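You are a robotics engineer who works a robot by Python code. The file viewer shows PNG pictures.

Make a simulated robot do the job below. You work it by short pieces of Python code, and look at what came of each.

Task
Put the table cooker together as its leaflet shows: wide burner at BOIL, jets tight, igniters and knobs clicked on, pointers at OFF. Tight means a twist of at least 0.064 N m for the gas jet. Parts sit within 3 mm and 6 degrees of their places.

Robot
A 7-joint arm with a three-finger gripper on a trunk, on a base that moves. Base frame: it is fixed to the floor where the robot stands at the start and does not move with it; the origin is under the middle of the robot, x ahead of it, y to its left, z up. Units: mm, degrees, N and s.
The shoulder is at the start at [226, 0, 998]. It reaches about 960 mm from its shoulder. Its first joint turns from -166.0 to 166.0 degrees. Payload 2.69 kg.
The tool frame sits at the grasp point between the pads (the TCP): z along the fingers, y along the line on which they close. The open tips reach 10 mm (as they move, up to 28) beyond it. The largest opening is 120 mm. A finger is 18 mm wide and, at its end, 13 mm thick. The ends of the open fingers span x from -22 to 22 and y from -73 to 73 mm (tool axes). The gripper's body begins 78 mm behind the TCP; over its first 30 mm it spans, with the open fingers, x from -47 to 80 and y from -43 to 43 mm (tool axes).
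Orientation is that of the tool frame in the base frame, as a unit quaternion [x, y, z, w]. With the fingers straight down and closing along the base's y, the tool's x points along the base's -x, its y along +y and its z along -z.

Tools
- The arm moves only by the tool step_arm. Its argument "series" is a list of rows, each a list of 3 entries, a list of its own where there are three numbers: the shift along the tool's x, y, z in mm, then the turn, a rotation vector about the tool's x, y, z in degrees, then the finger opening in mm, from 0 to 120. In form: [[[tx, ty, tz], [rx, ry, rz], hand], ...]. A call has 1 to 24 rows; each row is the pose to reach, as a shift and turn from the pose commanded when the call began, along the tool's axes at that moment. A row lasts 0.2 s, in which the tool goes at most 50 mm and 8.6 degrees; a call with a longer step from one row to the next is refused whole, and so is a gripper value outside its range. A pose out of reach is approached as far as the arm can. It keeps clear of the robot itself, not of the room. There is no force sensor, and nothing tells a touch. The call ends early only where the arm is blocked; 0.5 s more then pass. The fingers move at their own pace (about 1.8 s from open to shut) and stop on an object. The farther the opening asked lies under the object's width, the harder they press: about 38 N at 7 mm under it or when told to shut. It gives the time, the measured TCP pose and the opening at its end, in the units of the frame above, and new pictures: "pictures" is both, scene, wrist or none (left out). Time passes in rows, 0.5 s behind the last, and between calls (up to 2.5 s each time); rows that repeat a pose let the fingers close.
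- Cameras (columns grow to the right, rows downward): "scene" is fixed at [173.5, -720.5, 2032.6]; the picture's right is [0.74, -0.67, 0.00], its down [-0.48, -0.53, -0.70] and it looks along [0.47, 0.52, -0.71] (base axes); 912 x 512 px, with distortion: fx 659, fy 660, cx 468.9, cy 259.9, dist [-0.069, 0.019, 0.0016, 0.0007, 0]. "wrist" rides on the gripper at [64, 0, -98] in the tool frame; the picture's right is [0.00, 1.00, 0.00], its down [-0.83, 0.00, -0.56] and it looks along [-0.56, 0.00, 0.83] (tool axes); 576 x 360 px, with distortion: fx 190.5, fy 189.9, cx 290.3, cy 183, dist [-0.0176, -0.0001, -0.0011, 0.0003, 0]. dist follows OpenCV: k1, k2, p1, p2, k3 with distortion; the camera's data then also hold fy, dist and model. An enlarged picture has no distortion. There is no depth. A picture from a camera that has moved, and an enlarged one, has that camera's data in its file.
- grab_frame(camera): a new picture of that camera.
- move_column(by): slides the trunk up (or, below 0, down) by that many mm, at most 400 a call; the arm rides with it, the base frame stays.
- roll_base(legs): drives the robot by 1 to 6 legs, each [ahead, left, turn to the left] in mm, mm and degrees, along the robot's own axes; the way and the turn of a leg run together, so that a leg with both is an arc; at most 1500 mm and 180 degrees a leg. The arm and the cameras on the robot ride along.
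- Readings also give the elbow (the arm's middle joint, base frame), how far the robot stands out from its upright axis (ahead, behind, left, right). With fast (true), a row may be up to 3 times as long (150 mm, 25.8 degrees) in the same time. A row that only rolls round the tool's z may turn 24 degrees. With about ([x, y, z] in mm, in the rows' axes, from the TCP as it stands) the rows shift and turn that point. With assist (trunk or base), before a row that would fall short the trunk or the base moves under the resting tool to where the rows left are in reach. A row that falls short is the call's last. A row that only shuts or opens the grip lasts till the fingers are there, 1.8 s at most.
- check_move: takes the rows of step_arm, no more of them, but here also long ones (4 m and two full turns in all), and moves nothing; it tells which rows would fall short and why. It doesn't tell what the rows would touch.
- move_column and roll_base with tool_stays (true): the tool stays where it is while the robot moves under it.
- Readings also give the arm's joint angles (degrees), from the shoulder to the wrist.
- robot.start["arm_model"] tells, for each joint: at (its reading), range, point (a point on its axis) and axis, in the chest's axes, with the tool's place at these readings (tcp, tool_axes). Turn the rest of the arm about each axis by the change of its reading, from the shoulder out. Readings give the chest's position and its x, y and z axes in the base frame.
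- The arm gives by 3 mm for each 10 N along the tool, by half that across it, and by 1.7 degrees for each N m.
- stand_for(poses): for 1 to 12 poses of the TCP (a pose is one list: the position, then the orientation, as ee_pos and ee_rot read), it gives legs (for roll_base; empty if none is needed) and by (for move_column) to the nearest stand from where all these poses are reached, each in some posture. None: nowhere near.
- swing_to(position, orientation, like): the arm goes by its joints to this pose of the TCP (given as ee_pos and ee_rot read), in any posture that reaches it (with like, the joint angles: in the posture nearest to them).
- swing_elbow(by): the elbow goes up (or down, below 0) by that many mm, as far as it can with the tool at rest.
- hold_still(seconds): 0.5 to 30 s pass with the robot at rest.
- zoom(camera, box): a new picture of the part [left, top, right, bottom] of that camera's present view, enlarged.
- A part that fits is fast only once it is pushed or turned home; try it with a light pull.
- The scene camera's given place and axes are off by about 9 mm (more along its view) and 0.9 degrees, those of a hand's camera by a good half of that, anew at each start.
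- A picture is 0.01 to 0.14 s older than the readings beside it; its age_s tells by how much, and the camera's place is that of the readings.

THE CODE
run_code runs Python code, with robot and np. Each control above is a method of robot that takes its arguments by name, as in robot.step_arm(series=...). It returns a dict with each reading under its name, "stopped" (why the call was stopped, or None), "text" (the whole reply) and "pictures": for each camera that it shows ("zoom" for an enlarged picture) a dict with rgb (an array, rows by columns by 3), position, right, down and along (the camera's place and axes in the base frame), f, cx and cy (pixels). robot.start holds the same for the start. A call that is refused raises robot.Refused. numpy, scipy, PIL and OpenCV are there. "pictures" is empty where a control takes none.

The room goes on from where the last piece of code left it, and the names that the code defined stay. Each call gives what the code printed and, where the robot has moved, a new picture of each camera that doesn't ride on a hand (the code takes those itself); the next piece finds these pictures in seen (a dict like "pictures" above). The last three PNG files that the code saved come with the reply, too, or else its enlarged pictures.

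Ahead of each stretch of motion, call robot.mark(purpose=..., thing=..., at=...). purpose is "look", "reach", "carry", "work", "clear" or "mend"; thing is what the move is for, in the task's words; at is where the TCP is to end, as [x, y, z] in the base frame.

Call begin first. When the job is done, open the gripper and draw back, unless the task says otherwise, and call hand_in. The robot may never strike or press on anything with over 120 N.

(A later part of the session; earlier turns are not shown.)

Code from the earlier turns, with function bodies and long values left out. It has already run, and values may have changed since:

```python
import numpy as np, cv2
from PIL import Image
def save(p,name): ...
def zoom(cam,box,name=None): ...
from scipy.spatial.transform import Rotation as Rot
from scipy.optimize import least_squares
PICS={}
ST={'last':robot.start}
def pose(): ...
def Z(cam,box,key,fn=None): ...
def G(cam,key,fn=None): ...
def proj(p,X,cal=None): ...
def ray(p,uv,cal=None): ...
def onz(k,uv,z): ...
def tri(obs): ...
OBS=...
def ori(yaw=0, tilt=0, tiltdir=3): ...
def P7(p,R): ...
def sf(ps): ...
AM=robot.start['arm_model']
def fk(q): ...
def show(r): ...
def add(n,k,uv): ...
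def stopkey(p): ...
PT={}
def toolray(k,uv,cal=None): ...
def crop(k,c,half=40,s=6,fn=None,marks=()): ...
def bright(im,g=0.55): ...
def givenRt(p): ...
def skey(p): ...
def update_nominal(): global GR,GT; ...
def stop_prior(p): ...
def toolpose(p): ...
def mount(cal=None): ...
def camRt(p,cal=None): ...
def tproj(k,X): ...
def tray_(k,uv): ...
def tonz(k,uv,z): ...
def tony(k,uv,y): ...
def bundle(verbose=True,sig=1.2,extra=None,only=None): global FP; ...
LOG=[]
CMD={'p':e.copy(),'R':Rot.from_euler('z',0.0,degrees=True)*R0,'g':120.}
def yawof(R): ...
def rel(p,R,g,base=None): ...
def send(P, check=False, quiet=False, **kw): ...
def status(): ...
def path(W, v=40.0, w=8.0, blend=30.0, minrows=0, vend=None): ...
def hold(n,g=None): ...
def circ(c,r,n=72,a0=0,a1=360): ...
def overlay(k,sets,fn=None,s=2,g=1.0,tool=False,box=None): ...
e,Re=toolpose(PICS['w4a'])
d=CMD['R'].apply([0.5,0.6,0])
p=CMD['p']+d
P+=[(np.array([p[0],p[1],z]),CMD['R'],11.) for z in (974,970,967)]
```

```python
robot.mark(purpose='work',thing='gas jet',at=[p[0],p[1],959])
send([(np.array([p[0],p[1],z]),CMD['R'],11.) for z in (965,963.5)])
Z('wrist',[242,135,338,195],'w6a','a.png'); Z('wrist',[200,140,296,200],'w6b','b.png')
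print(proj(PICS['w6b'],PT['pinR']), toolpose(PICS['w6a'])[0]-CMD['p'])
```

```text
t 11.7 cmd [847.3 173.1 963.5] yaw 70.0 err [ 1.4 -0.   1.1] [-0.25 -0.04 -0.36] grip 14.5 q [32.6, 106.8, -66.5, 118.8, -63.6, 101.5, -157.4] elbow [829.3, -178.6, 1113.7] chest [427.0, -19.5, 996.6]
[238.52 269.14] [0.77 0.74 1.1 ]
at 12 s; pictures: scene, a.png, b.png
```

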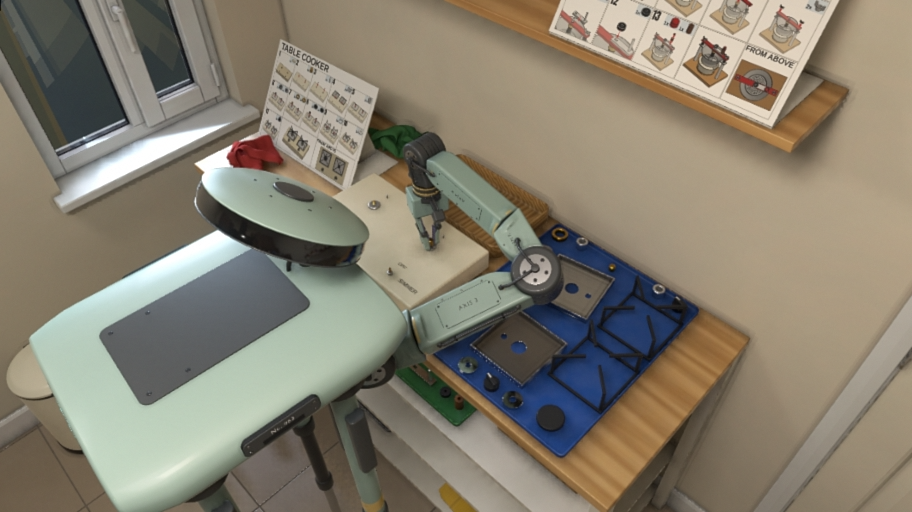

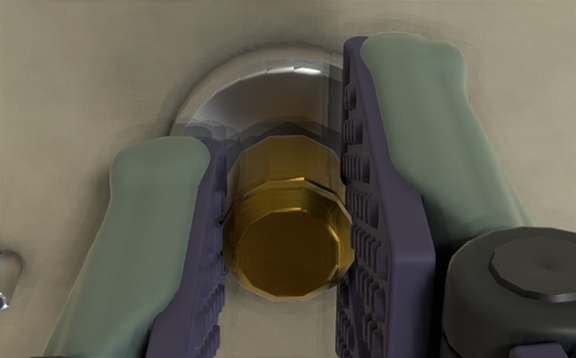

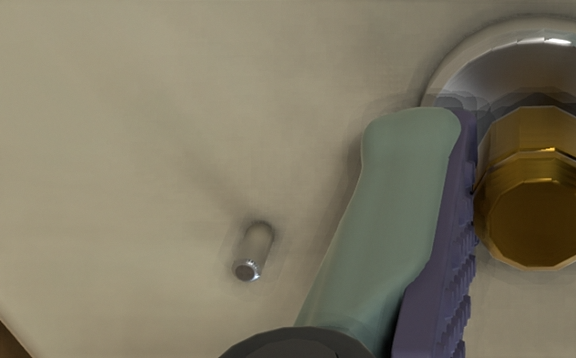

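```python
def turn(deg,dz=0.,step=22.,g=None):
    # deg>0: clockwise from above
    n=int(np.ceil(abs(deg)/step)); p0=CMD['p'].copy(); R=CMD['R']; g=CMD['g'] if g is None else g
    return [(p0+R.apply([0,0,-dz*(i+1)/n]),R*Rot.from_euler('z',deg*(i+1)/n,degrees=True),g) for i in range(n)]
try:
    send(turn(160,-1.0))
except robot.Refused as ex: print('refused',ex)
G('wrist','w7','b.png'); Z('wrist',[242,135,338,195],'w7a','a.png')
print(toolpose(PICS['w7a'])[0]-CMD['p'])
```

```text
t 13.7 cmd [847.3 173.1 962.5] yaw -90.0 err [-0.1 -0.3  1.5] [-0.08  0.08 -0.32] grip 14.0 q [35.2, 112.3, -69.4, 119.1, -60.4, 95.9, -0.1] elbow [814.3, -184.0, 1145.6] chest [426.9, -20.6, 997.1]
[-0.32  0.29  1.55]
at 14 s; pictures: scene, b.png, a.png
```

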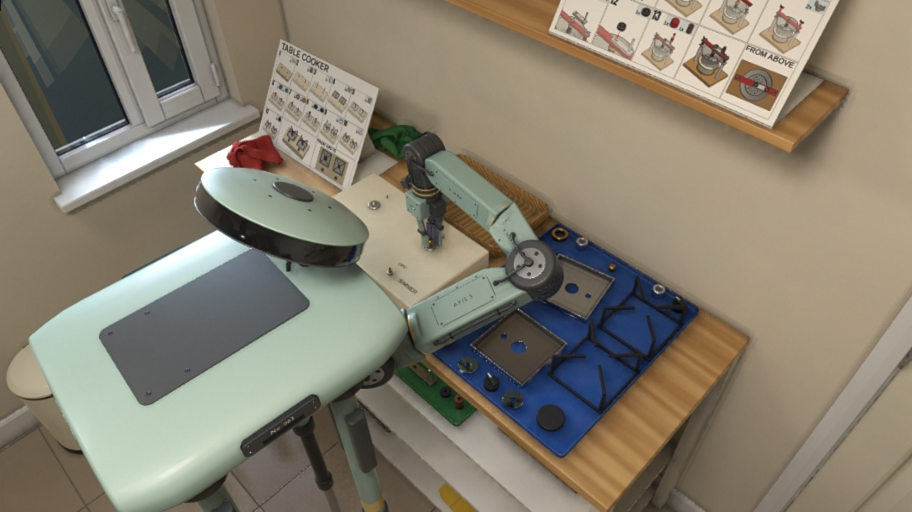

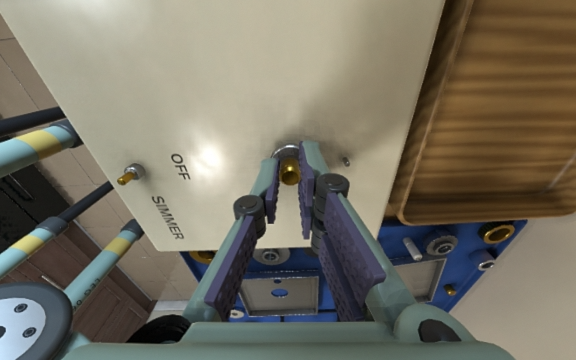

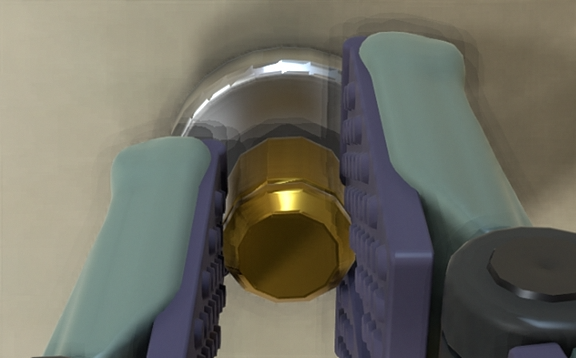

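```python
def tonx(k,uv,x):
    t,d=tray_(k,uv); return t+d*((x-t[0])/d[...,0:1])
def edgefit(k,c,r,a0=0,a1=360,tool=False,win=4,pol=0,n=60,chan=None):
    # edge points near the projected circle; pol>0: brighter outside
    im=PICS[k]['rgb'].astype(np.float32); im=im.mean(2) if chan is None else im@np.array(chan,np.float32)
    im=cv2.GaussianBlur(im,(0,0),0.7); pr=(lambda X:tproj(k,X)) if tool else (lambda X:proj(PICS[k],X))
    U=pr(circ(c,r,n,a0,a1)); N=pr(circ(c,r*1.02,n,a0,a1))-U; Tn=pr(circ(c,r,n,a0+0.5,a1+0.5))-U
    Nn=np.stack([-Tn[:,1],Tn[:,0]],1); Nn/=np.linalg.norm(Nn,axis=1,keepdims=True); Nn*=np.sign((Nn*N).sum(1))[:,None]
    s=np.arange(-win,win+.01,.25); out=[]
    for u,nn in zip(U,Nn):
        q=u+s[:,None]*nn
        if q.min()<1 or q[:,0].max()>im.shape[1]-2 or q[:,1].max()>im.shape[0]-2: continue
        v=cv2.remap(im,q[:,0].astype(np.float32)[None],q[:,1].astype(np.float32)[None],cv2.INTER_CUBIC)[0]
        gr=np.gradient(v); gr=np.abs(gr) if pol==0 else gr*pol; i=np.argmax(gr)
        if 0<i<len(s)-1 and gr[i]>0.3: out.append(q[i])
    return np.array(out)
def fitcirc(k,U,z=None,r=None,tool=False,c0=None):
    t,d=tray_(k,U) if tool else ray(PICS[k],U)
    def pts(zz): return t+d*((zz-t[2])/d[:,2:3])
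    if z is not None:
        Q=pts(z)[:,:2]; m=Q.mean(0) if c0 is None else np.array(c0[:2]); r0=np.linalg.norm(Q-m,axis=1).mean()
        if r is None:
            s=least_squares(lambda x:np.linalg.norm(Q-x[:2],axis=1)-x[2],[*m,r0],loss='soft_l1',f_scale=0.1); return np.array([*s.x[:2],z]),s.x[2],np.median(np.abs(s.fun))
        s=least_squares(lambda x:np.linalg.norm(Q-x[:2],axis=1)-r,m,loss='soft_l1',f_scale=0.1); return np.array([*s.x[:2],z]),r,np.median(np.abs(s.fun))
    s=least_squares(lambda x:np.linalg.norm(pts(x[2])[:,:2]-x[:2],axis=1)-r,c0,loss='soft_l1',f_scale=0.1); return s.x,r,np.median(np.abs(s.fun))
# plate top radius from the hover picture
U=edgefit('w4a',[0.6,0.95,67.3],14.6,-150,40,tool=True,win=5,pol=1); print(fitcirc('w4a',U,z=67.3,tool=True))
print('stud base',[tonz('w4a',(290,116.5),z) for z in (66,67,68)])
for k,v,jb,jt in [('w5a',60,136,213),('w6a',71,136,211),('w7a',72.5,138,213)]: print(k,tonx(k,(290,v),14.7),tonx(k,(290,jb),7.8),tonx(k,(290,jt),5.6))
Image.fromarray(np.hstack([crop(bright(PICS[k]['rgb'],.7),(288,165),140,2) for k in ('w5a','w6a','w7a')])).save('a.png')
Z('scene',[410,222,450,262],'s10','b.png')
```

```text
(array([ 0.68,  0.68, 67.3 ]), np.float64(14.604833302758477), np.float64(0.037384295637236775))
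stud base [array([ 3.91,  0.95, 66.  ]), array([ 3.5 ,  0.96, 67.  ]), array([ 3.1 ,  0.96, 68.  ])]
w5a [14.7   0.85 38.07] [ 7.8   0.82 30.75] [ 5.6   0.75 15.57]
w6a [14.7   0.84 34.57] [ 7.8   0.82 30.75] [ 5.6   0.75 16.02]
w7a [14.7   0.83 34.1 ] [ 7.8   0.82 30.2 ] [ 5.6   0.75 15.57]
at 14 s; pictures: a.png, b.png
```

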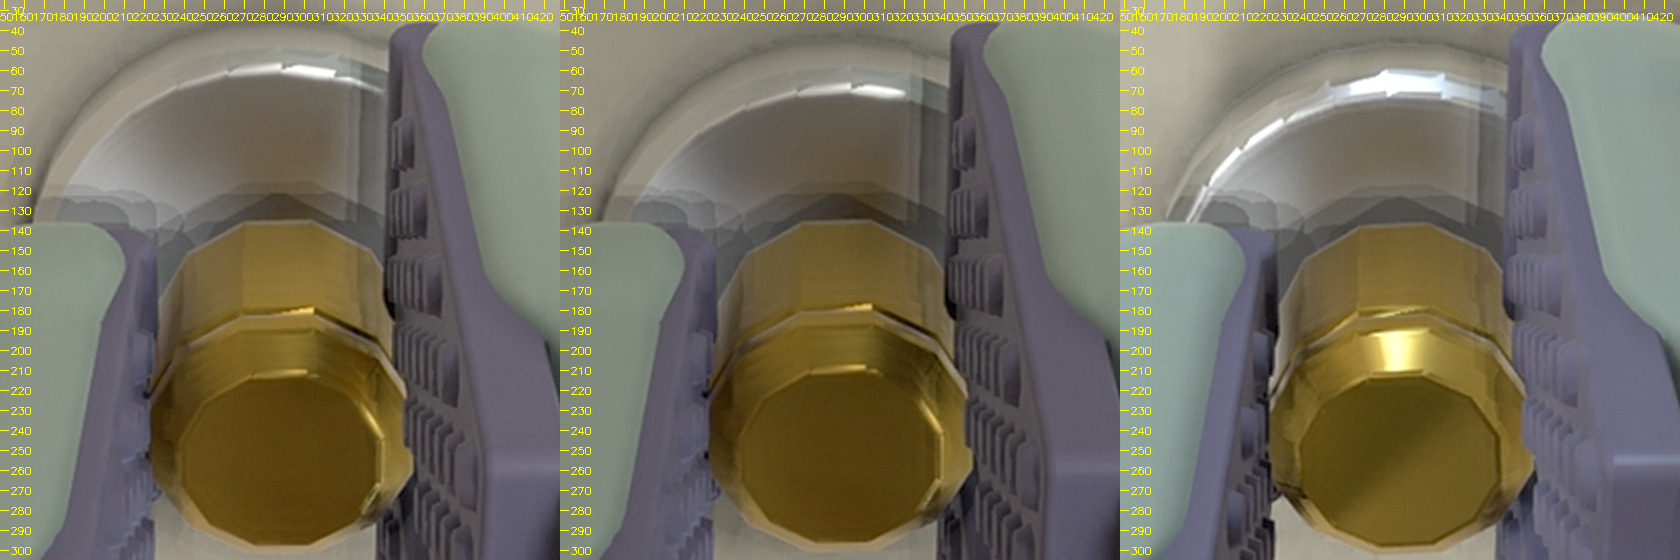

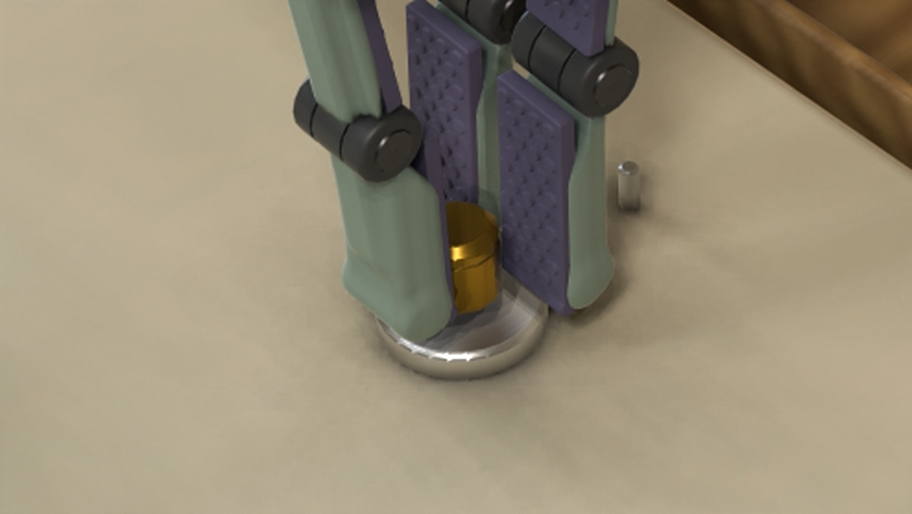

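```python
send(turn(160,-1.5))
Z('wrist',[242,135,338,195],'w8a','a.png'); G('wrist','w8')
print(toolpose(PICS['w8a'])[0]-CMD['p'])
Image.fromarray(np.hstack([crop(bright(PICS[k]['rgb'],.7),(288,165),140,2) for k in ('w6a','w7a','w8a')])).save('b.png')
```

```text
t 15.6 cmd [847.3 173.1 961. ] yaw 110.0 err [1.4 0.4 2.7] [ 0.15 -0.38 -0.3 ] grip 14.0 q [36.1, 114.1, -70.1, 119.3, -59.7, 93.9, 158.9] elbow [807.2, -182.9, 1157.1] chest [426.9, -20.4, 997.0]
[0.55 0.54 2.4 ]
at 16 s; pictures: scene, a.png, b.png
```

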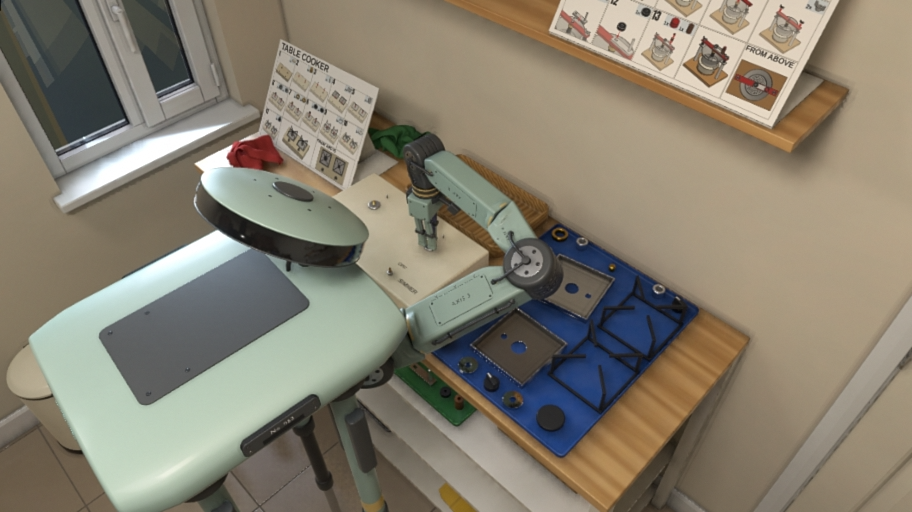

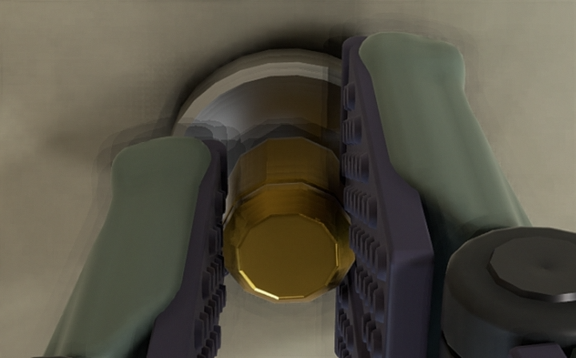

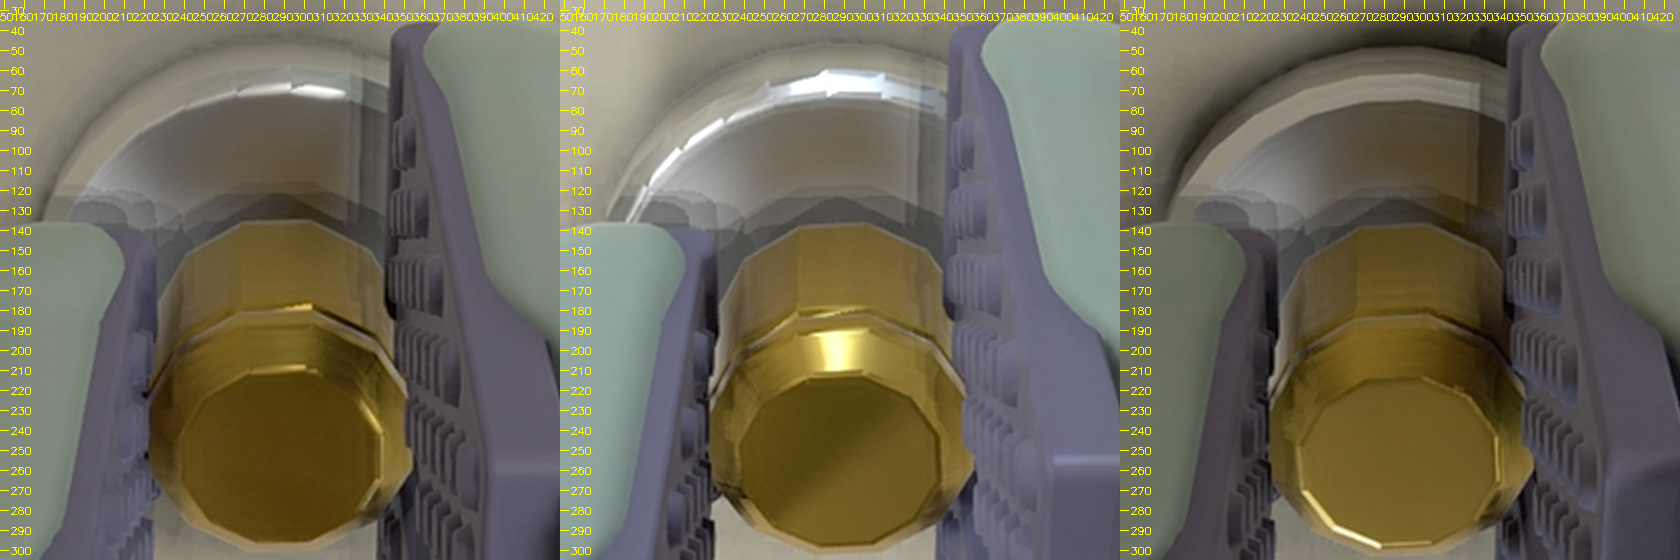

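```python
def seq(*parts):
    # build rows from successive functions of the running pose
    keep=dict(CMD); out=[]
    for f in parts:
        rows=f(); out+=rows; CMD.update(p=np.array(rows[-1][0],float),R=rows[-1][1],g=rows[-1][2])
    CMD.update(keep); return out
def stroke(zgrip,deg=322,dz=-1.2,g=11.,back=None):
    back=deg if back is None else back
    a=seq(lambda:[(np.array([CMD['p'][0],CMD['p'][1],zgrip]),CMD['R'],CMD['g'])],lambda:hold(1,22.),lambda:turn(-back,0,23.5),lambda:hold(1,g))
    send(a,quiet=True)
    return send(turn(deg,dz,23.5))
stroke(962.6)
Z('wrist',[242,135,338,195],'w9a')
print(toolpose(PICS['w9a'])[0]-CMD['p'])
Image.fromarray(np.hstack([crop(bright(PICS[k]['rgb'],.7),(288,165),140,2) for k in ('w8a','w9a')])).save('b.png')
```

```text
t 23.4 cmd [847.3 173.1 961.4] yaw 110.0 err [1.8 1.2 0.4] [ 0.19 -0.13  0.11] grip 14.5 q [35.9, 113.5, -70.3, 119.5, -60.0, 94.0, 158.7] elbow [808.5, -187.8, 1153.9] chest [427.2, -20.4, 997.3]
[ 1.39  1.4  -0.18]
at 23 s; pictures: scene, b.png
```

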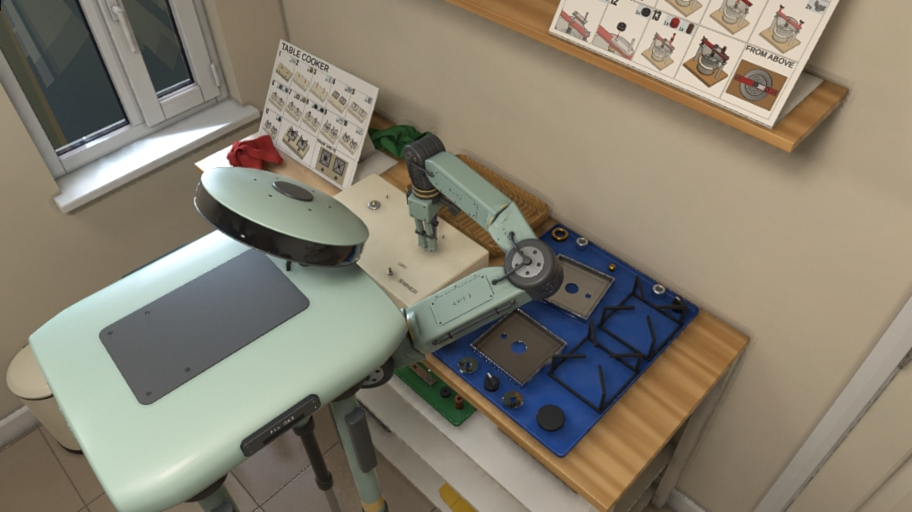

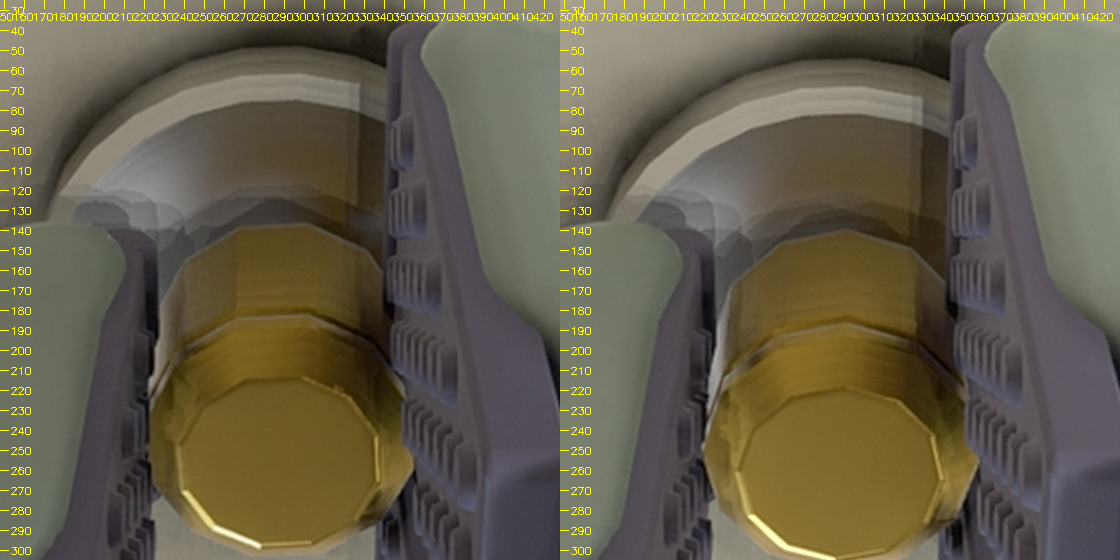

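```python
stroke(962.2,dz=-1.0); Z('wrist',[242,135,338,195],'w10a')
stroke(962.0,dz=-1.0); Z('wrist',[242,135,338,195],'w11a')
Image.fromarray(np.hstack([crop(bright(PICS[k]['rgb'],.7),(288,175),140,2) for k in ('w9a','w10a','w11a')])).save('b.png')
```

```text
t 31.3 cmd [847.3 173.1 961.2] yaw 110.0 err [ 0.7  0.2 -0.5] [ 0.06 -0.32 -0.62] grip 14.4 q [35.9, 113.7, -70.2, 119.5, -60.0, 94.2, 159.4] elbow [809.4, -185.0, 1156.2] chest [427.8, -19.9, 996.5]
t 38.8 cmd [847.3 173.1 961. ] yaw 110.0 err [0.8 1.5 0.5] [ 0.03 -0.16 -0.21] grip 14.4 q [35.9, 113.6, -70.4, 119.5, -60.1, 94.0, 159.0] elbow [808.3, -185.2, 1153.0] chest [427.1, -19.0, 998.5]
at 39 s; pictures: scene, b.png
```

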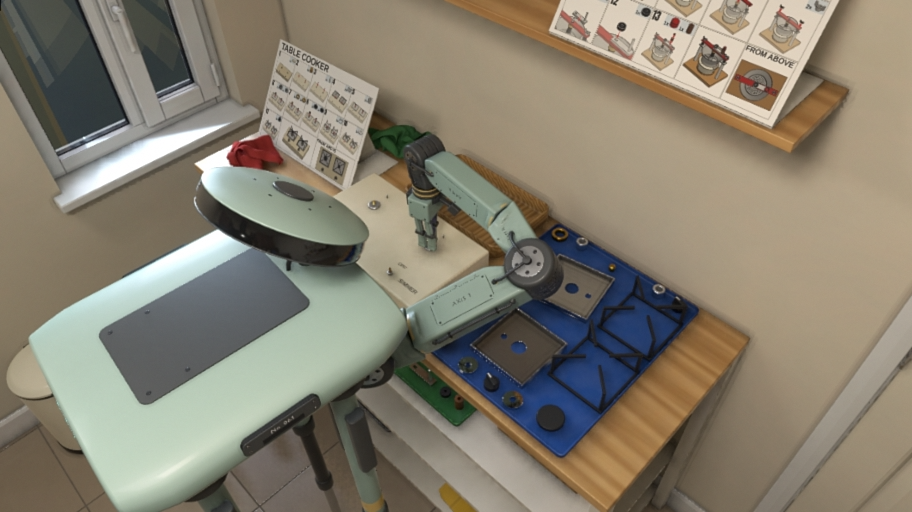

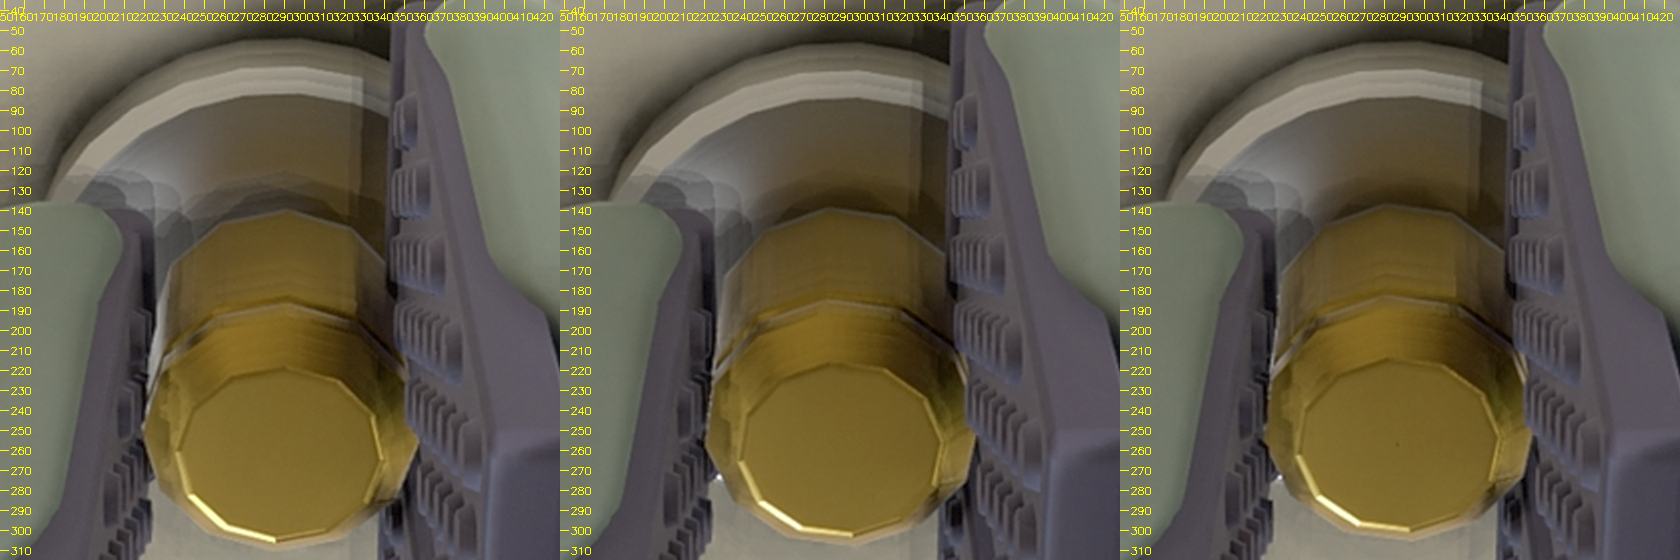

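```python
def jetmeas(k,zp=31.5,zj=15.):
    U=edgefit(k,[0,0.7,zp],14.6,-55,15,tool=True,win=7,pol=1); t,d=tray_(k,U)
    # jet top: 12-gon
    c=np.array([0,0.5,zj])
    for win in (7,3):
        V=edgefit(k,c,5.75,tool=True,win=win,n=120); c,r,e=fitcirc(k,V,z=zj,r=5.72,tool=True,c0=c)
    Q=tonz(k,V,zj)[:,:2]-c[:2]; ang=np.arctan2(Q[:,1],Q[:,0]); rr=np.linalg.norm(Q,axis=1); ok=abs(rr-np.median(rr))<0.3
    ph=np.degrees(np.angle(((rr[ok]-rr[ok].mean())*np.exp(12j*ang[ok])).sum()))/12
    uv=tproj(k,c); zjet=tonx(k,uv,0.)[2]
    s=least_squares(lambda x:np.linalg.norm(tonz(k,U,x[1])[:,:2]-[0,x[0]],axis=1)-14.6,[0.7,zp],loss='soft_l1',f_scale=.1)
    print(k,'plate z %.2f y %.2f'%(s.x[1],s.x[0]),'jet top z %.2f y %.2f'%(zjet,c[1]),'height %.2f'%(s.x[1]-zjet),'phase %.1f'%ph)
for k,zp in [('w5a',38),('w6a',34.6),('w7a',34.1),('w8a',33.6),('w9a',31.4),('w10a',31),('w11a',31)]: jetmeas(k,zp)
Z('scene',[410,222,450,262],'s11','b.png')
```

```text
w5a plate z 37.93 y -0.03 jet top z 15.31 y 0.53 height 22.62 phase 12.4
w6a plate z 34.80 y 0.59 jet top z 15.70 y 0.49 height 19.11 phase 12.7
w7a plate z 34.66 y 0.85 jet top z 15.29 y 0.47 height 19.37 phase 11.6
w8a plate z 33.69 y 0.79 jet top z 15.37 y 0.62 height 18.32 phase 9.0
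w9a plate z 31.54 y 0.52 jet top z 14.04 y 0.62 height 17.50 phase 1.1
w10a plate z 30.92 y 0.58 jet top z 14.62 y 0.58 height 16.31 phase -4.8
w11a plate z 31.16 y 0.46 jet top z 15.10 y 0.41 height 16.06 phase -3.8
at 39 s; pictures: b.png
```

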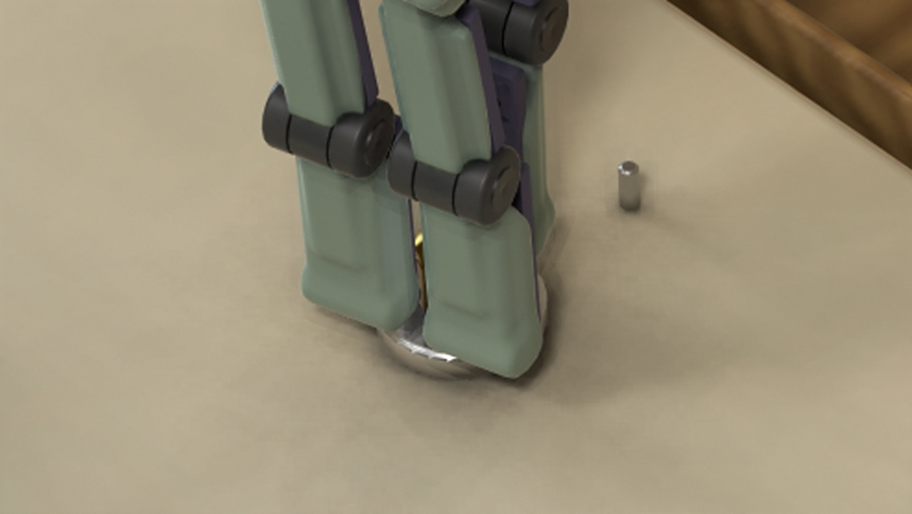

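```python
send(turn(10,0,5)); Z('wrist',[242,135,338,195],'w12a'); jetmeas('w12a',31)
Image.fromarray(np.hstack([crop(bright(PICS[k]['rgb'],.7),(288,175),140,2) for k in ('w11a','w12a')])).save('b.png')
```

```text
t 39.6 cmd [847.3 173.1 961. ] yaw 100.0 err [1.1 1.2 0.4] [-0.31 -0.19  0.07] grip 14.4 q [36.3, 115.4, -71.1, 119.2, -59.0, 92.9, 167.9] elbow [808.3, -183.7, 1160.3] chest [427.3, -20.3, 997.3]
w12a plate z 30.29 y 0.75 jet top z 14.56 y 0.56 height 15.73 phase -11.9
at 40 s; pictures: scene, b.png
```

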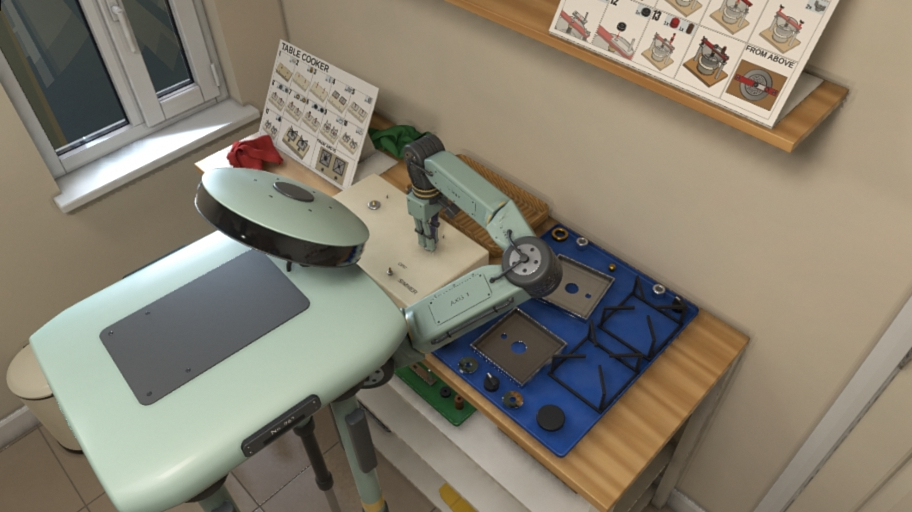

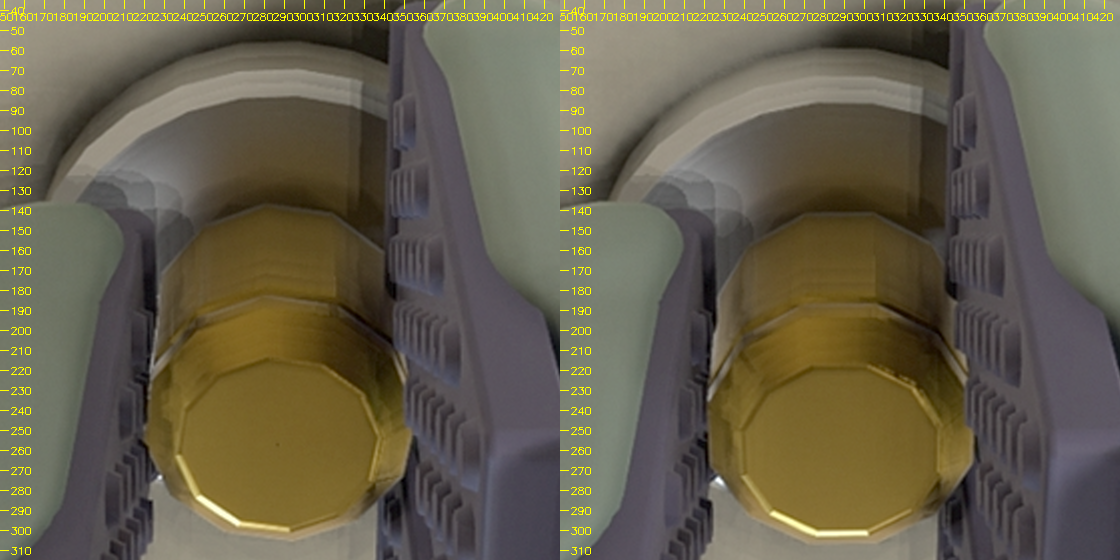

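```python
for k,uv in [('s6',(612,349)),('s6',(400,225)),('s1',(430,2)),('s1',(800,232)),('w1b',(570,323)),('w2c',(372,292)),('w2c',(325,300))]: print(k,onz(k,uv,858.5))
for k,uv in [('w1b',(100,341)),('w1b',(400,328)),('w2c',(250,325))]: print('rim',k,onz(k,uv,868))
Z('scene',[385,120,475,260],'s12','a.png')
e,Re=toolpose(PICS['s12'])
def boxpts(x0,x1,y0,y1,z): return np.array([[x,y,z] for x in np.linspace(x0,x1,12) for y in (y0,y1)]+[[x,y,z] for y in np.linspace(y0,y1,12) for x in (x0,x1)])
overlay('s12',[e+Re.apply(boxpts(-47,47,-43,43,-78)),e+Re.apply(boxpts(-47,47,-43,43,-108)),e+Re.apply(circ([0,0,-235],47)),e+Re.apply(circ([0,0,-165],47))],'a.png',box=(250,0,700,514))
```

```text
s6 [1231.41 -480.99  858.5 ]
s6 [1223.23 -378.77  858.5 ]
s1 [1197.41   77.86  858.5 ]
s1 [1204.64  -86.73  858.5 ]
w1b [1197.05   80.43  858.5 ]
w2c [1196.18  101.07  858.5 ]
w2c [1196.42   76.08  858.5 ]
rim w1b [1197.89 -139.84  868.  ]
rim w1b [1190.13   -0.33  868.  ]
rim w2c [1191.26   28.61  868.  ]
at 40 s; pictures: a.png
```

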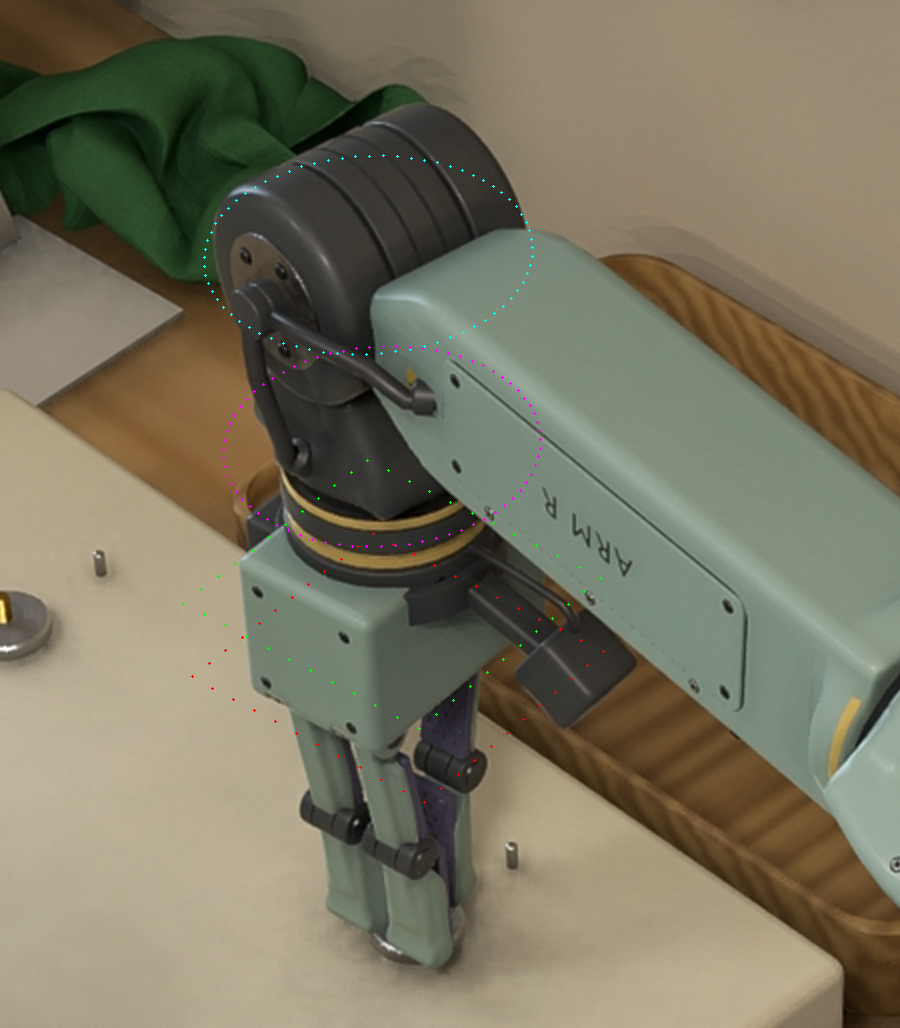

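```python
J2=PT['jet2'].copy(); J2[2]=878.
Rg=ori(3.2,3.5); zt=Rg.apply([0,0,1])
p0=CMD['p'].copy()
hv=J2-zt*54
P=hold(1,24.)+path([((p0[0],p0[1],1005),None,24),((960,60,1010),ori(-130),None),((hv[0]-25,hv[1]+15,985),Rg,None),(hv,None,None)],v=42,w=18,blend=18)
print(len(P)); send(P,check=True)
robot.mark(purpose='clear',thing='gas jet',at=[p0[0],p0[1],1005]); 
robot.mark(purpose='reach',thing='gas jet',at=list(map(float,J2-zt*16)))
send(P,fast=True)
G('wrist','w13','a.png'); Z('wrist',[242,125,338,185],'w13a','b.png'); print(proj(PICS['w13a'],PT['jet2']))
```

```text
20
would fall short: row 14, 15, 16, 17, 18, 19, 20 (row 14: joint 2, 7 at its end (1 is at the shoulder); short by 10.0 mm and 110.0 degrees; another posture of the arm reaches the last pose; with assist the robot looks for a place from which the rows are in reach)
t 44.2 cmd [1157.15 -137.47  931.9 ] yaw 3.2 err [0.55 0.37 0.5 ] [ 0.03  0.18 -0.33] grip 23.6 q [43.0, 101.5, -79.8, 62.9, -85.2, 101.0, -161.5] elbow [806.0, -235.4, 1077.6] chest [426.8, -20.1, 997.2]
[281.54 162.27]
at 44 s; pictures: scene, a.png, b.png
```

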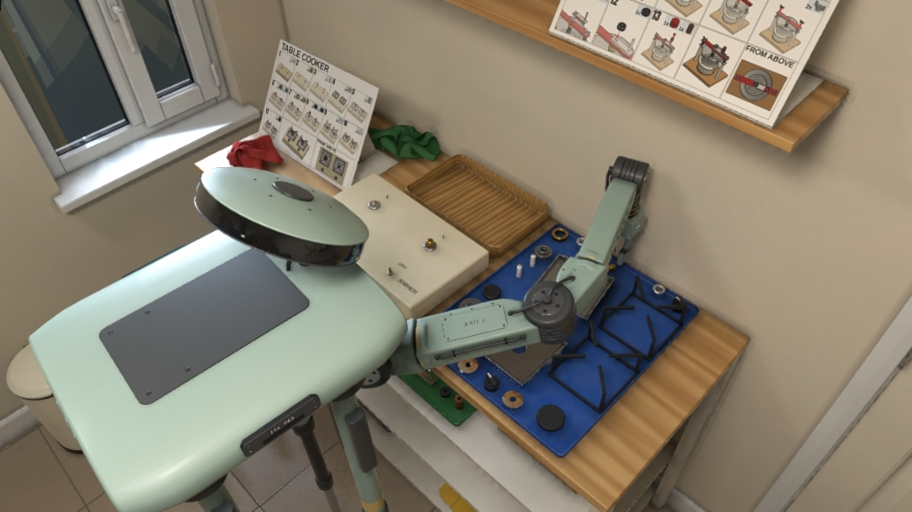

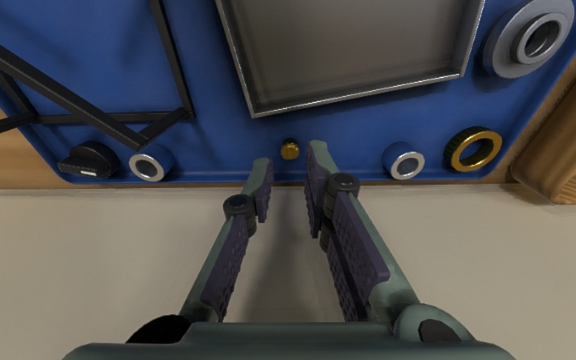

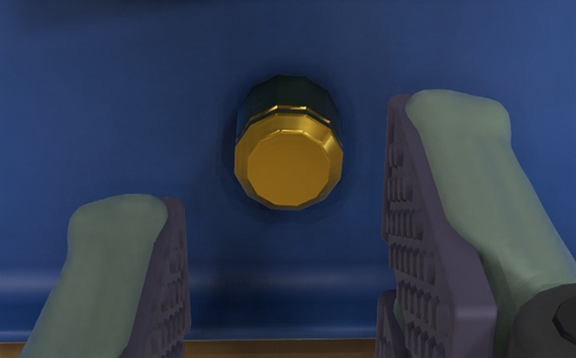

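```python
Z('wrist',[375,115,515,200],'w13b','a.png'); Z('wrist',[50,115,190,200],'w13c','b.png'); Z('wrist',[430,0,576,95],'w13d','c.png'); Z('wrist',[205,85,301,145],'w13e')
for n,k in [('tube1','w13b'),('crownS','w13b'),('tube2','w13c'),('baseS','w13d'),('t2c1','w13d'),('t2c2','w13e')]: print(n,proj(PICS[k],PT[n]))
```

```text
tube1 [123.14 214.36]
crownS [401.8  157.49]
tube2 [404.58 224.74]
baseS [406.   160.18]
t2c1 [114.67 296.31]
t2c2 [277.01 199.1 ]
at 44 s; pictures: a.png, b.png, c.png
```

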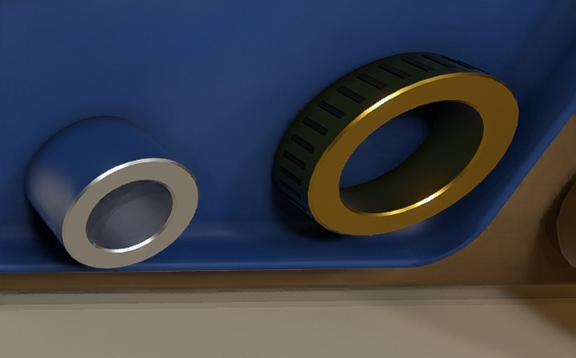

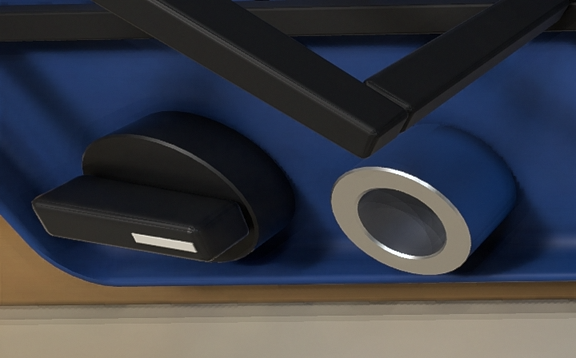

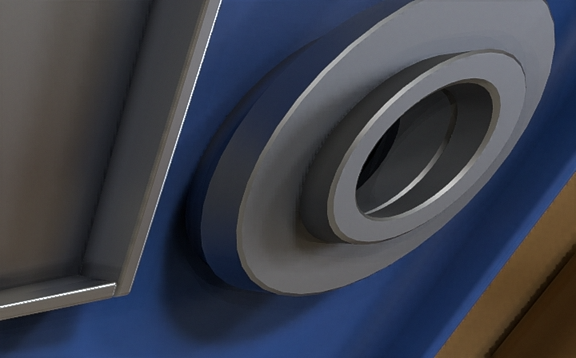

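```python
def rim(k,pts,z,wins=(4,2),a0=0,a1=360,pol=0,chan=None):
    c,r,e=fitcirc(k,np.array(pts,float),z=z)
    for w in wins:
        U=edgefit(k,c,r,a0,a1,win=w,n=90,pol=pol,chan=chan); c,r,e=fitcirc(k,U,z=z,c0=c)
    uv=proj(PICS[k],c); print(k,c,'r %.2f res %.2f'%(r,e),uv); return c,r,uv
c,r,uv=rim('w13b',[(62,235),(148,158),(199,193),(105,268)],PT['tube1'][2]); add('tube1','w13b',tuple(uv))
c,r,uv=rim('w13b',[(308,200),(468,71),(519,112),(358,235)],PT['crownS'][2]); add('crownS','w13b',tuple(uv))
c,r,uv=rim('w13c',[(331,200),(375,166),(471,240),(427,275)],PT['tube2'][2]); add('tube2','w13c',tuple(uv))
c,r,uv=rim('w13d',[(356,195),(470,80),(500,105),(378,218)],PT['baseS'][2]); add('baseS','w13d',tuple(uv))
c,r,uv=rim('w13a',[(248,168),(288,131),(330,168),(288,205)],PT['jet2'][2]); add('jet2','w13a',tuple(uv))
add('t2c1','w13d',(129,295))
bundle(only=['jet1','jet2','studR','studL','pinR','pinL','tube1','tube2','crownS','baseS','t2c1','ignA','ignB'])
e,Re=toolpose(PICS['w13a']); print('tool-cmd',e-CMD['p'],'jet in tool',Re.inv().apply(PT['jet2']-e))
print('by size',fitcirc('w13a',edgefit('w13a',PT['jet2'],5.7,win=3,n=90),r=5.72,tool=True,c0=[0,0,55]))
print('edge',onz('w13b',(200,290),858.5),onz('w13c',(200,304),858.5))
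```

```text
w13b [1165.21  -33.75  883.36] r 14.12 res 0.05 [128.81 215.69]
w13b [1153.18   29.65  874.22] r 20.22 res 0.07 [409.19 159.51]
w13c [1178.07 -261.27  883.26] r 14.15 res 0.05 [401.71 223.12]
w13d [1071.87   12.32  884.04] r 9.45 res 0.09 [425.82 151.45]
w13a [1161.43 -136.31  875.7 ] r 6.07 res 0.07 [287.95 168.62]
scene [-3.54  3.6  -1.75 -0.29 -0.23  0.08] [3.   3.07 2.25 0.12 0.11 0.08]
wrist [ 4.77 -0.06  3.19  0.31  0.25  0.11] [0.48 0.33 1.56 0.09 0.1  0.09] finger [ 9.25 60.04 -0.1 ] [1.43 0.4  0.17]
[[-0.06 -0.05  0.07  0.03  0.08 -0.07]
 [ 0.16  0.1  -0.19 -0.03 -0.02  0.01]
 [-0.02 -0.29 -0.28 -0.02 -0.01  0.01]
 [ 0.19  0.3   0.54  0.04 -0.05  0.03]
 [-0.22 -0.06 -0.08  0.   -0.01  0.03]]
fres [[-0.0, 0.1], [-0.4, -0.6], [-0.1, 0.4], [0.3, -0.6], [-0.2, 1.6], [-0.4, -0.5], [0.4, 0.5], [-0.4, -0.7], [1.4, 0.8], [-1.3, 0.1]]
jet2 [1160.88 -136.85  876.35] [0.88 0.48 1.9 ] [1.0, 0.8, 1.4, 0.6]
jet1 [ 916.46 -111.75  878.95] [0.62 0.4  1.79] [0.3, 1.1, 0.6, 0.5]
crownS [1152.48   27.8   875.21] [0.78 0.63 1.81] [0.3, 0.3, 0.6, 0.4, 0.1]
tube1 [1164.52  -35.02  884.31] [0.86 0.63 1.86] [0.5, 1.5, 0.9, 0.4]
baseS [1071.94    9.6   885.75] [0.65 0.5  1.74] [0.5, 0.9, 2.0, 1.5, 0.4]
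ignB [980.3    2.48 902.41] [2.25 1.81 3.05] [0.2, 0.2]
studR [848.12 173.48 939.94] [0.54 0.64 1.93] [1.1, 0.5, 0.9, 0.4]
pinR [890.87 174.83 934.6 ] [0.68 0.69 1.98] [1.1, 0.6, 0.3, 0.2, 0.3]
tube2 [1177.2  -260.46  884.71] [0.92 0.71 1.81] [1.0, 0.4, 0.5]
t2c1 [1095.53  -22.31  878.91] [0.67 0.54 1.78] [0.6, 2.1, 0.6, 0.9]
ignA [1029.85    5.17  903.21] [0.9  0.57 1.85] [0.8, 0.8, 0.4]
studL [837.85 384.76 939.79] [0.78 2.07 2.38] [0.4, 1.1]
pinL [881.26 386.53 932.85] [0.94 2.43 2.6 ] [0.1, 0.2]
tool-cmd [ 0.47 -0.21  0.27] jet in tool [-0.07  0.62 55.91]
by size (array([ 2.4 ,  0.59, 50.35]), 5.72, np.float64(0.061503152857927734))
edge [1202.25   14.63  858.5 ] [1225.   -350.22  858.5 ]
at 44 s; pictures: none, as the robot has not moved
```

```python
p=CMD['p']+CMD['R'].apply([0.2,0.1,40.4])
P=path([(p,None,22)],v=14); P+=[(P[-1][0],P[-1][1],11.)]*3
send(P)
Z('wrist',[242,135,338,195],'w14a','a.png'); jetmeas('w14a')
```

```text
t 46.4 cmd [1159.41 -137.25  891.56] yaw 3.2 err [-0.61  0.15  1.84] [ 0.26  0.07 -0.21] grip 14.5 q [43.9, 98.4, -81.6, 65.5, -86.7, 97.9, -160.5] elbow [806.0, -239.3, 1055.4] chest [426.6, -20.1, 997.3]
w14a plate z 31.27 y 0.78 jet top z 13.49 y 0.55 height 17.78 phase -10.0
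at 46 s; pictures: scene, a.png
```

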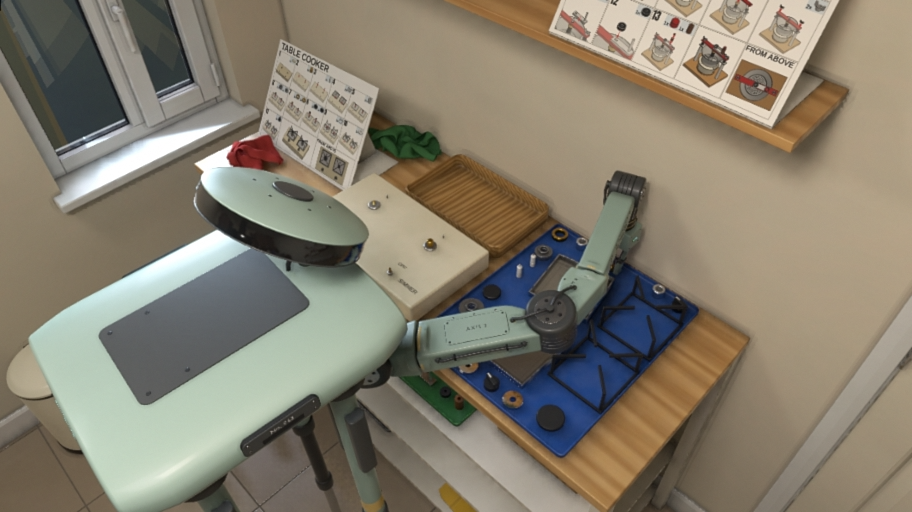

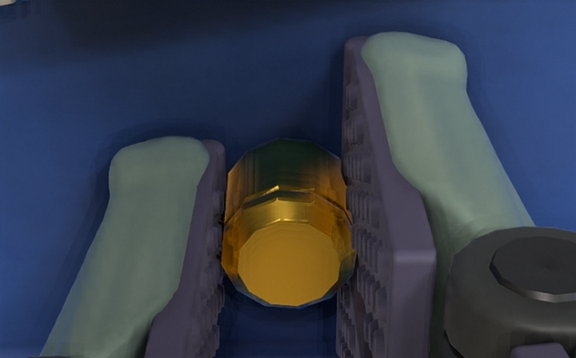

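```python
G('scene','s13')
print('leaflet',onz('s13',(343,189),860),onz('s13',(397,163),860))
t,d=ray(PICS['s13'],(378,88)); 
for z in (1100,1130,1160): print(t+d*(z-t[2])/d[2])
def simq(P,q=None):
    r=ST['last']; q=np.array(r['joint angles'] if q is None else q,float); C=np.array(r['chest position']); A=np.array(r['chest axes']).T; out=[]
    lo,hi=np.array(AM['range']).T
    for p,R,g in P:
        pc=A.T@(np.array(p)-C); Rc=A.T@R.as_matrix(); q0=q.copy()
        def f(x):
            t,Rm,_=fk(x); return np.concatenate([t-pc,np.degrees(Rot.from_matrix(Rm@Rc.T).as_rotvec())*5,(x-q0)*0.02,np.maximum(0,x-hi+3)[:6]*.5,np.maximum(0,lo+3-x)[:6]*.5])
        q=least_squares(f,q0).x; out.append(np.concatenate([q,A@fk(q)[2][3]+C]))
    return np.array(out)
S=PT['studL']; p0=CMD['p'].copy()
P=path([(p0-CMD['R'].apply([0,0,45]),None,None),((1080,-40,1020),ori(10),None),((S[0]+10,S[1]-25,1012),ori(66),None),((S[0],S[1],996),ori(70),None)],blend=20,v=46)
print(len(P)); print(simq(P)[::2])
```

```text
leaflet [853.45 564.73 860.  ] [1036.41  555.92  860.  ]
[1021.14  587.87 1100.  ]
[ 993.67  545.71 1130.  ]
[ 966.2   503.55 1160.  ]
17
[[  43.75   99.47  -81.01   65.11  -86.23   98.79 -160.86  806.23 -240.43 1062.12]
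 [  43.66  104.12  -77.56   68.81  -81.84  104.34 -157.81  801.32 -235.46 1092.63]
 [  42.72  108.24  -73.52   75.74  -75.54  109.59 -151.66  798.14 -225.62 1119.62]
 [  40.14  108.72  -70.88   86.02  -71.53  109.38 -147.96  805.62 -212.57 1123.95]
 [  34.44  109.24  -69.57   92.9   -68.64  108.21 -145.69  822.02 -183.36 1127.69]
 [  25.9   110.17  -69.52   96.12  -66.73  106.85 -144.69  841.02 -136.7  1133.17]
 [  15.03  111.21  -70.78   95.72  -66.06  105.62 -145.4   855.22  -74.47 1138.55]
 [   2.41  111.98  -73.19   91.7   -66.7   104.89 -148.36  857.76   -0.83 1141.66]
 [  -4.04  110.9   -75.66   89.28  -68.64  103.64 -151.51  856.64   36.88 1134.03]]
at 46 s; pictures: none, as the robot has not moved
```

```python
def go(W,purpose=None,thing=None,at=None,pre=[],post=0,g=None,fast=False,check=True,**kw):
    P=pre+path(W,**kw)
    if post: P+=[(P[-1][0],P[-1][1],P[-1][2] if g is None else float(g))]*post
    if check:
        idx=np.unique(np.linspace(0,len(P)-1,min(24,len(P))).round().astype(int))
        t=robot.check_move(series=[rel(*P[i]) for i in idx])['text']
        if 'every row' not in t: print('NOT SENT:',t); return None
    if purpose: robot.mark(purpose=purpose,thing=thing,at=[float(v) for v in (P[-1][0] if at is None else at)])
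    return send(P,fast=True) if fast else send(P)
go([(p0-CMD['R'].apply([0,0,45]),None,None),((1080,-40,1020),ori(10),None),((S[0]+10,S[1]-25,1012),ori(74),None),((S[0],S[1],996),ori(78),None)],'carry','gas jet',[S[0],S[1],963],blend=20,v=46)
G('wrist','w15','b.png'); Z('wrist',[242,130,338,190],'w15a','a.png'); jetmeas('w15a'); print(proj(PICS['w15a'],PT['studL']),proj(PICS['w15a'],PT['pinL']))
```

```text
t 50.4 cmd [837.85 384.76 996.  ] yaw 78.0 err [0.15 1.14 0.3 ] [ 0.23 -0.11 -0.18] grip 14.5 q [-4.4, 109.3, -74.2, 89.4, -70.2, 104.9, -158.8] elbow [859.6, 38.3, 1127.8] chest [426.8, -20.1, 997.2]
w15a plate z 31.09 y 0.84 jet top z 13.66 y 0.54 height 17.44 phase -14.9
[284.11 125.39] [ 13.05 172.35]
at 50 s; pictures: scene, b.png, a.png
```

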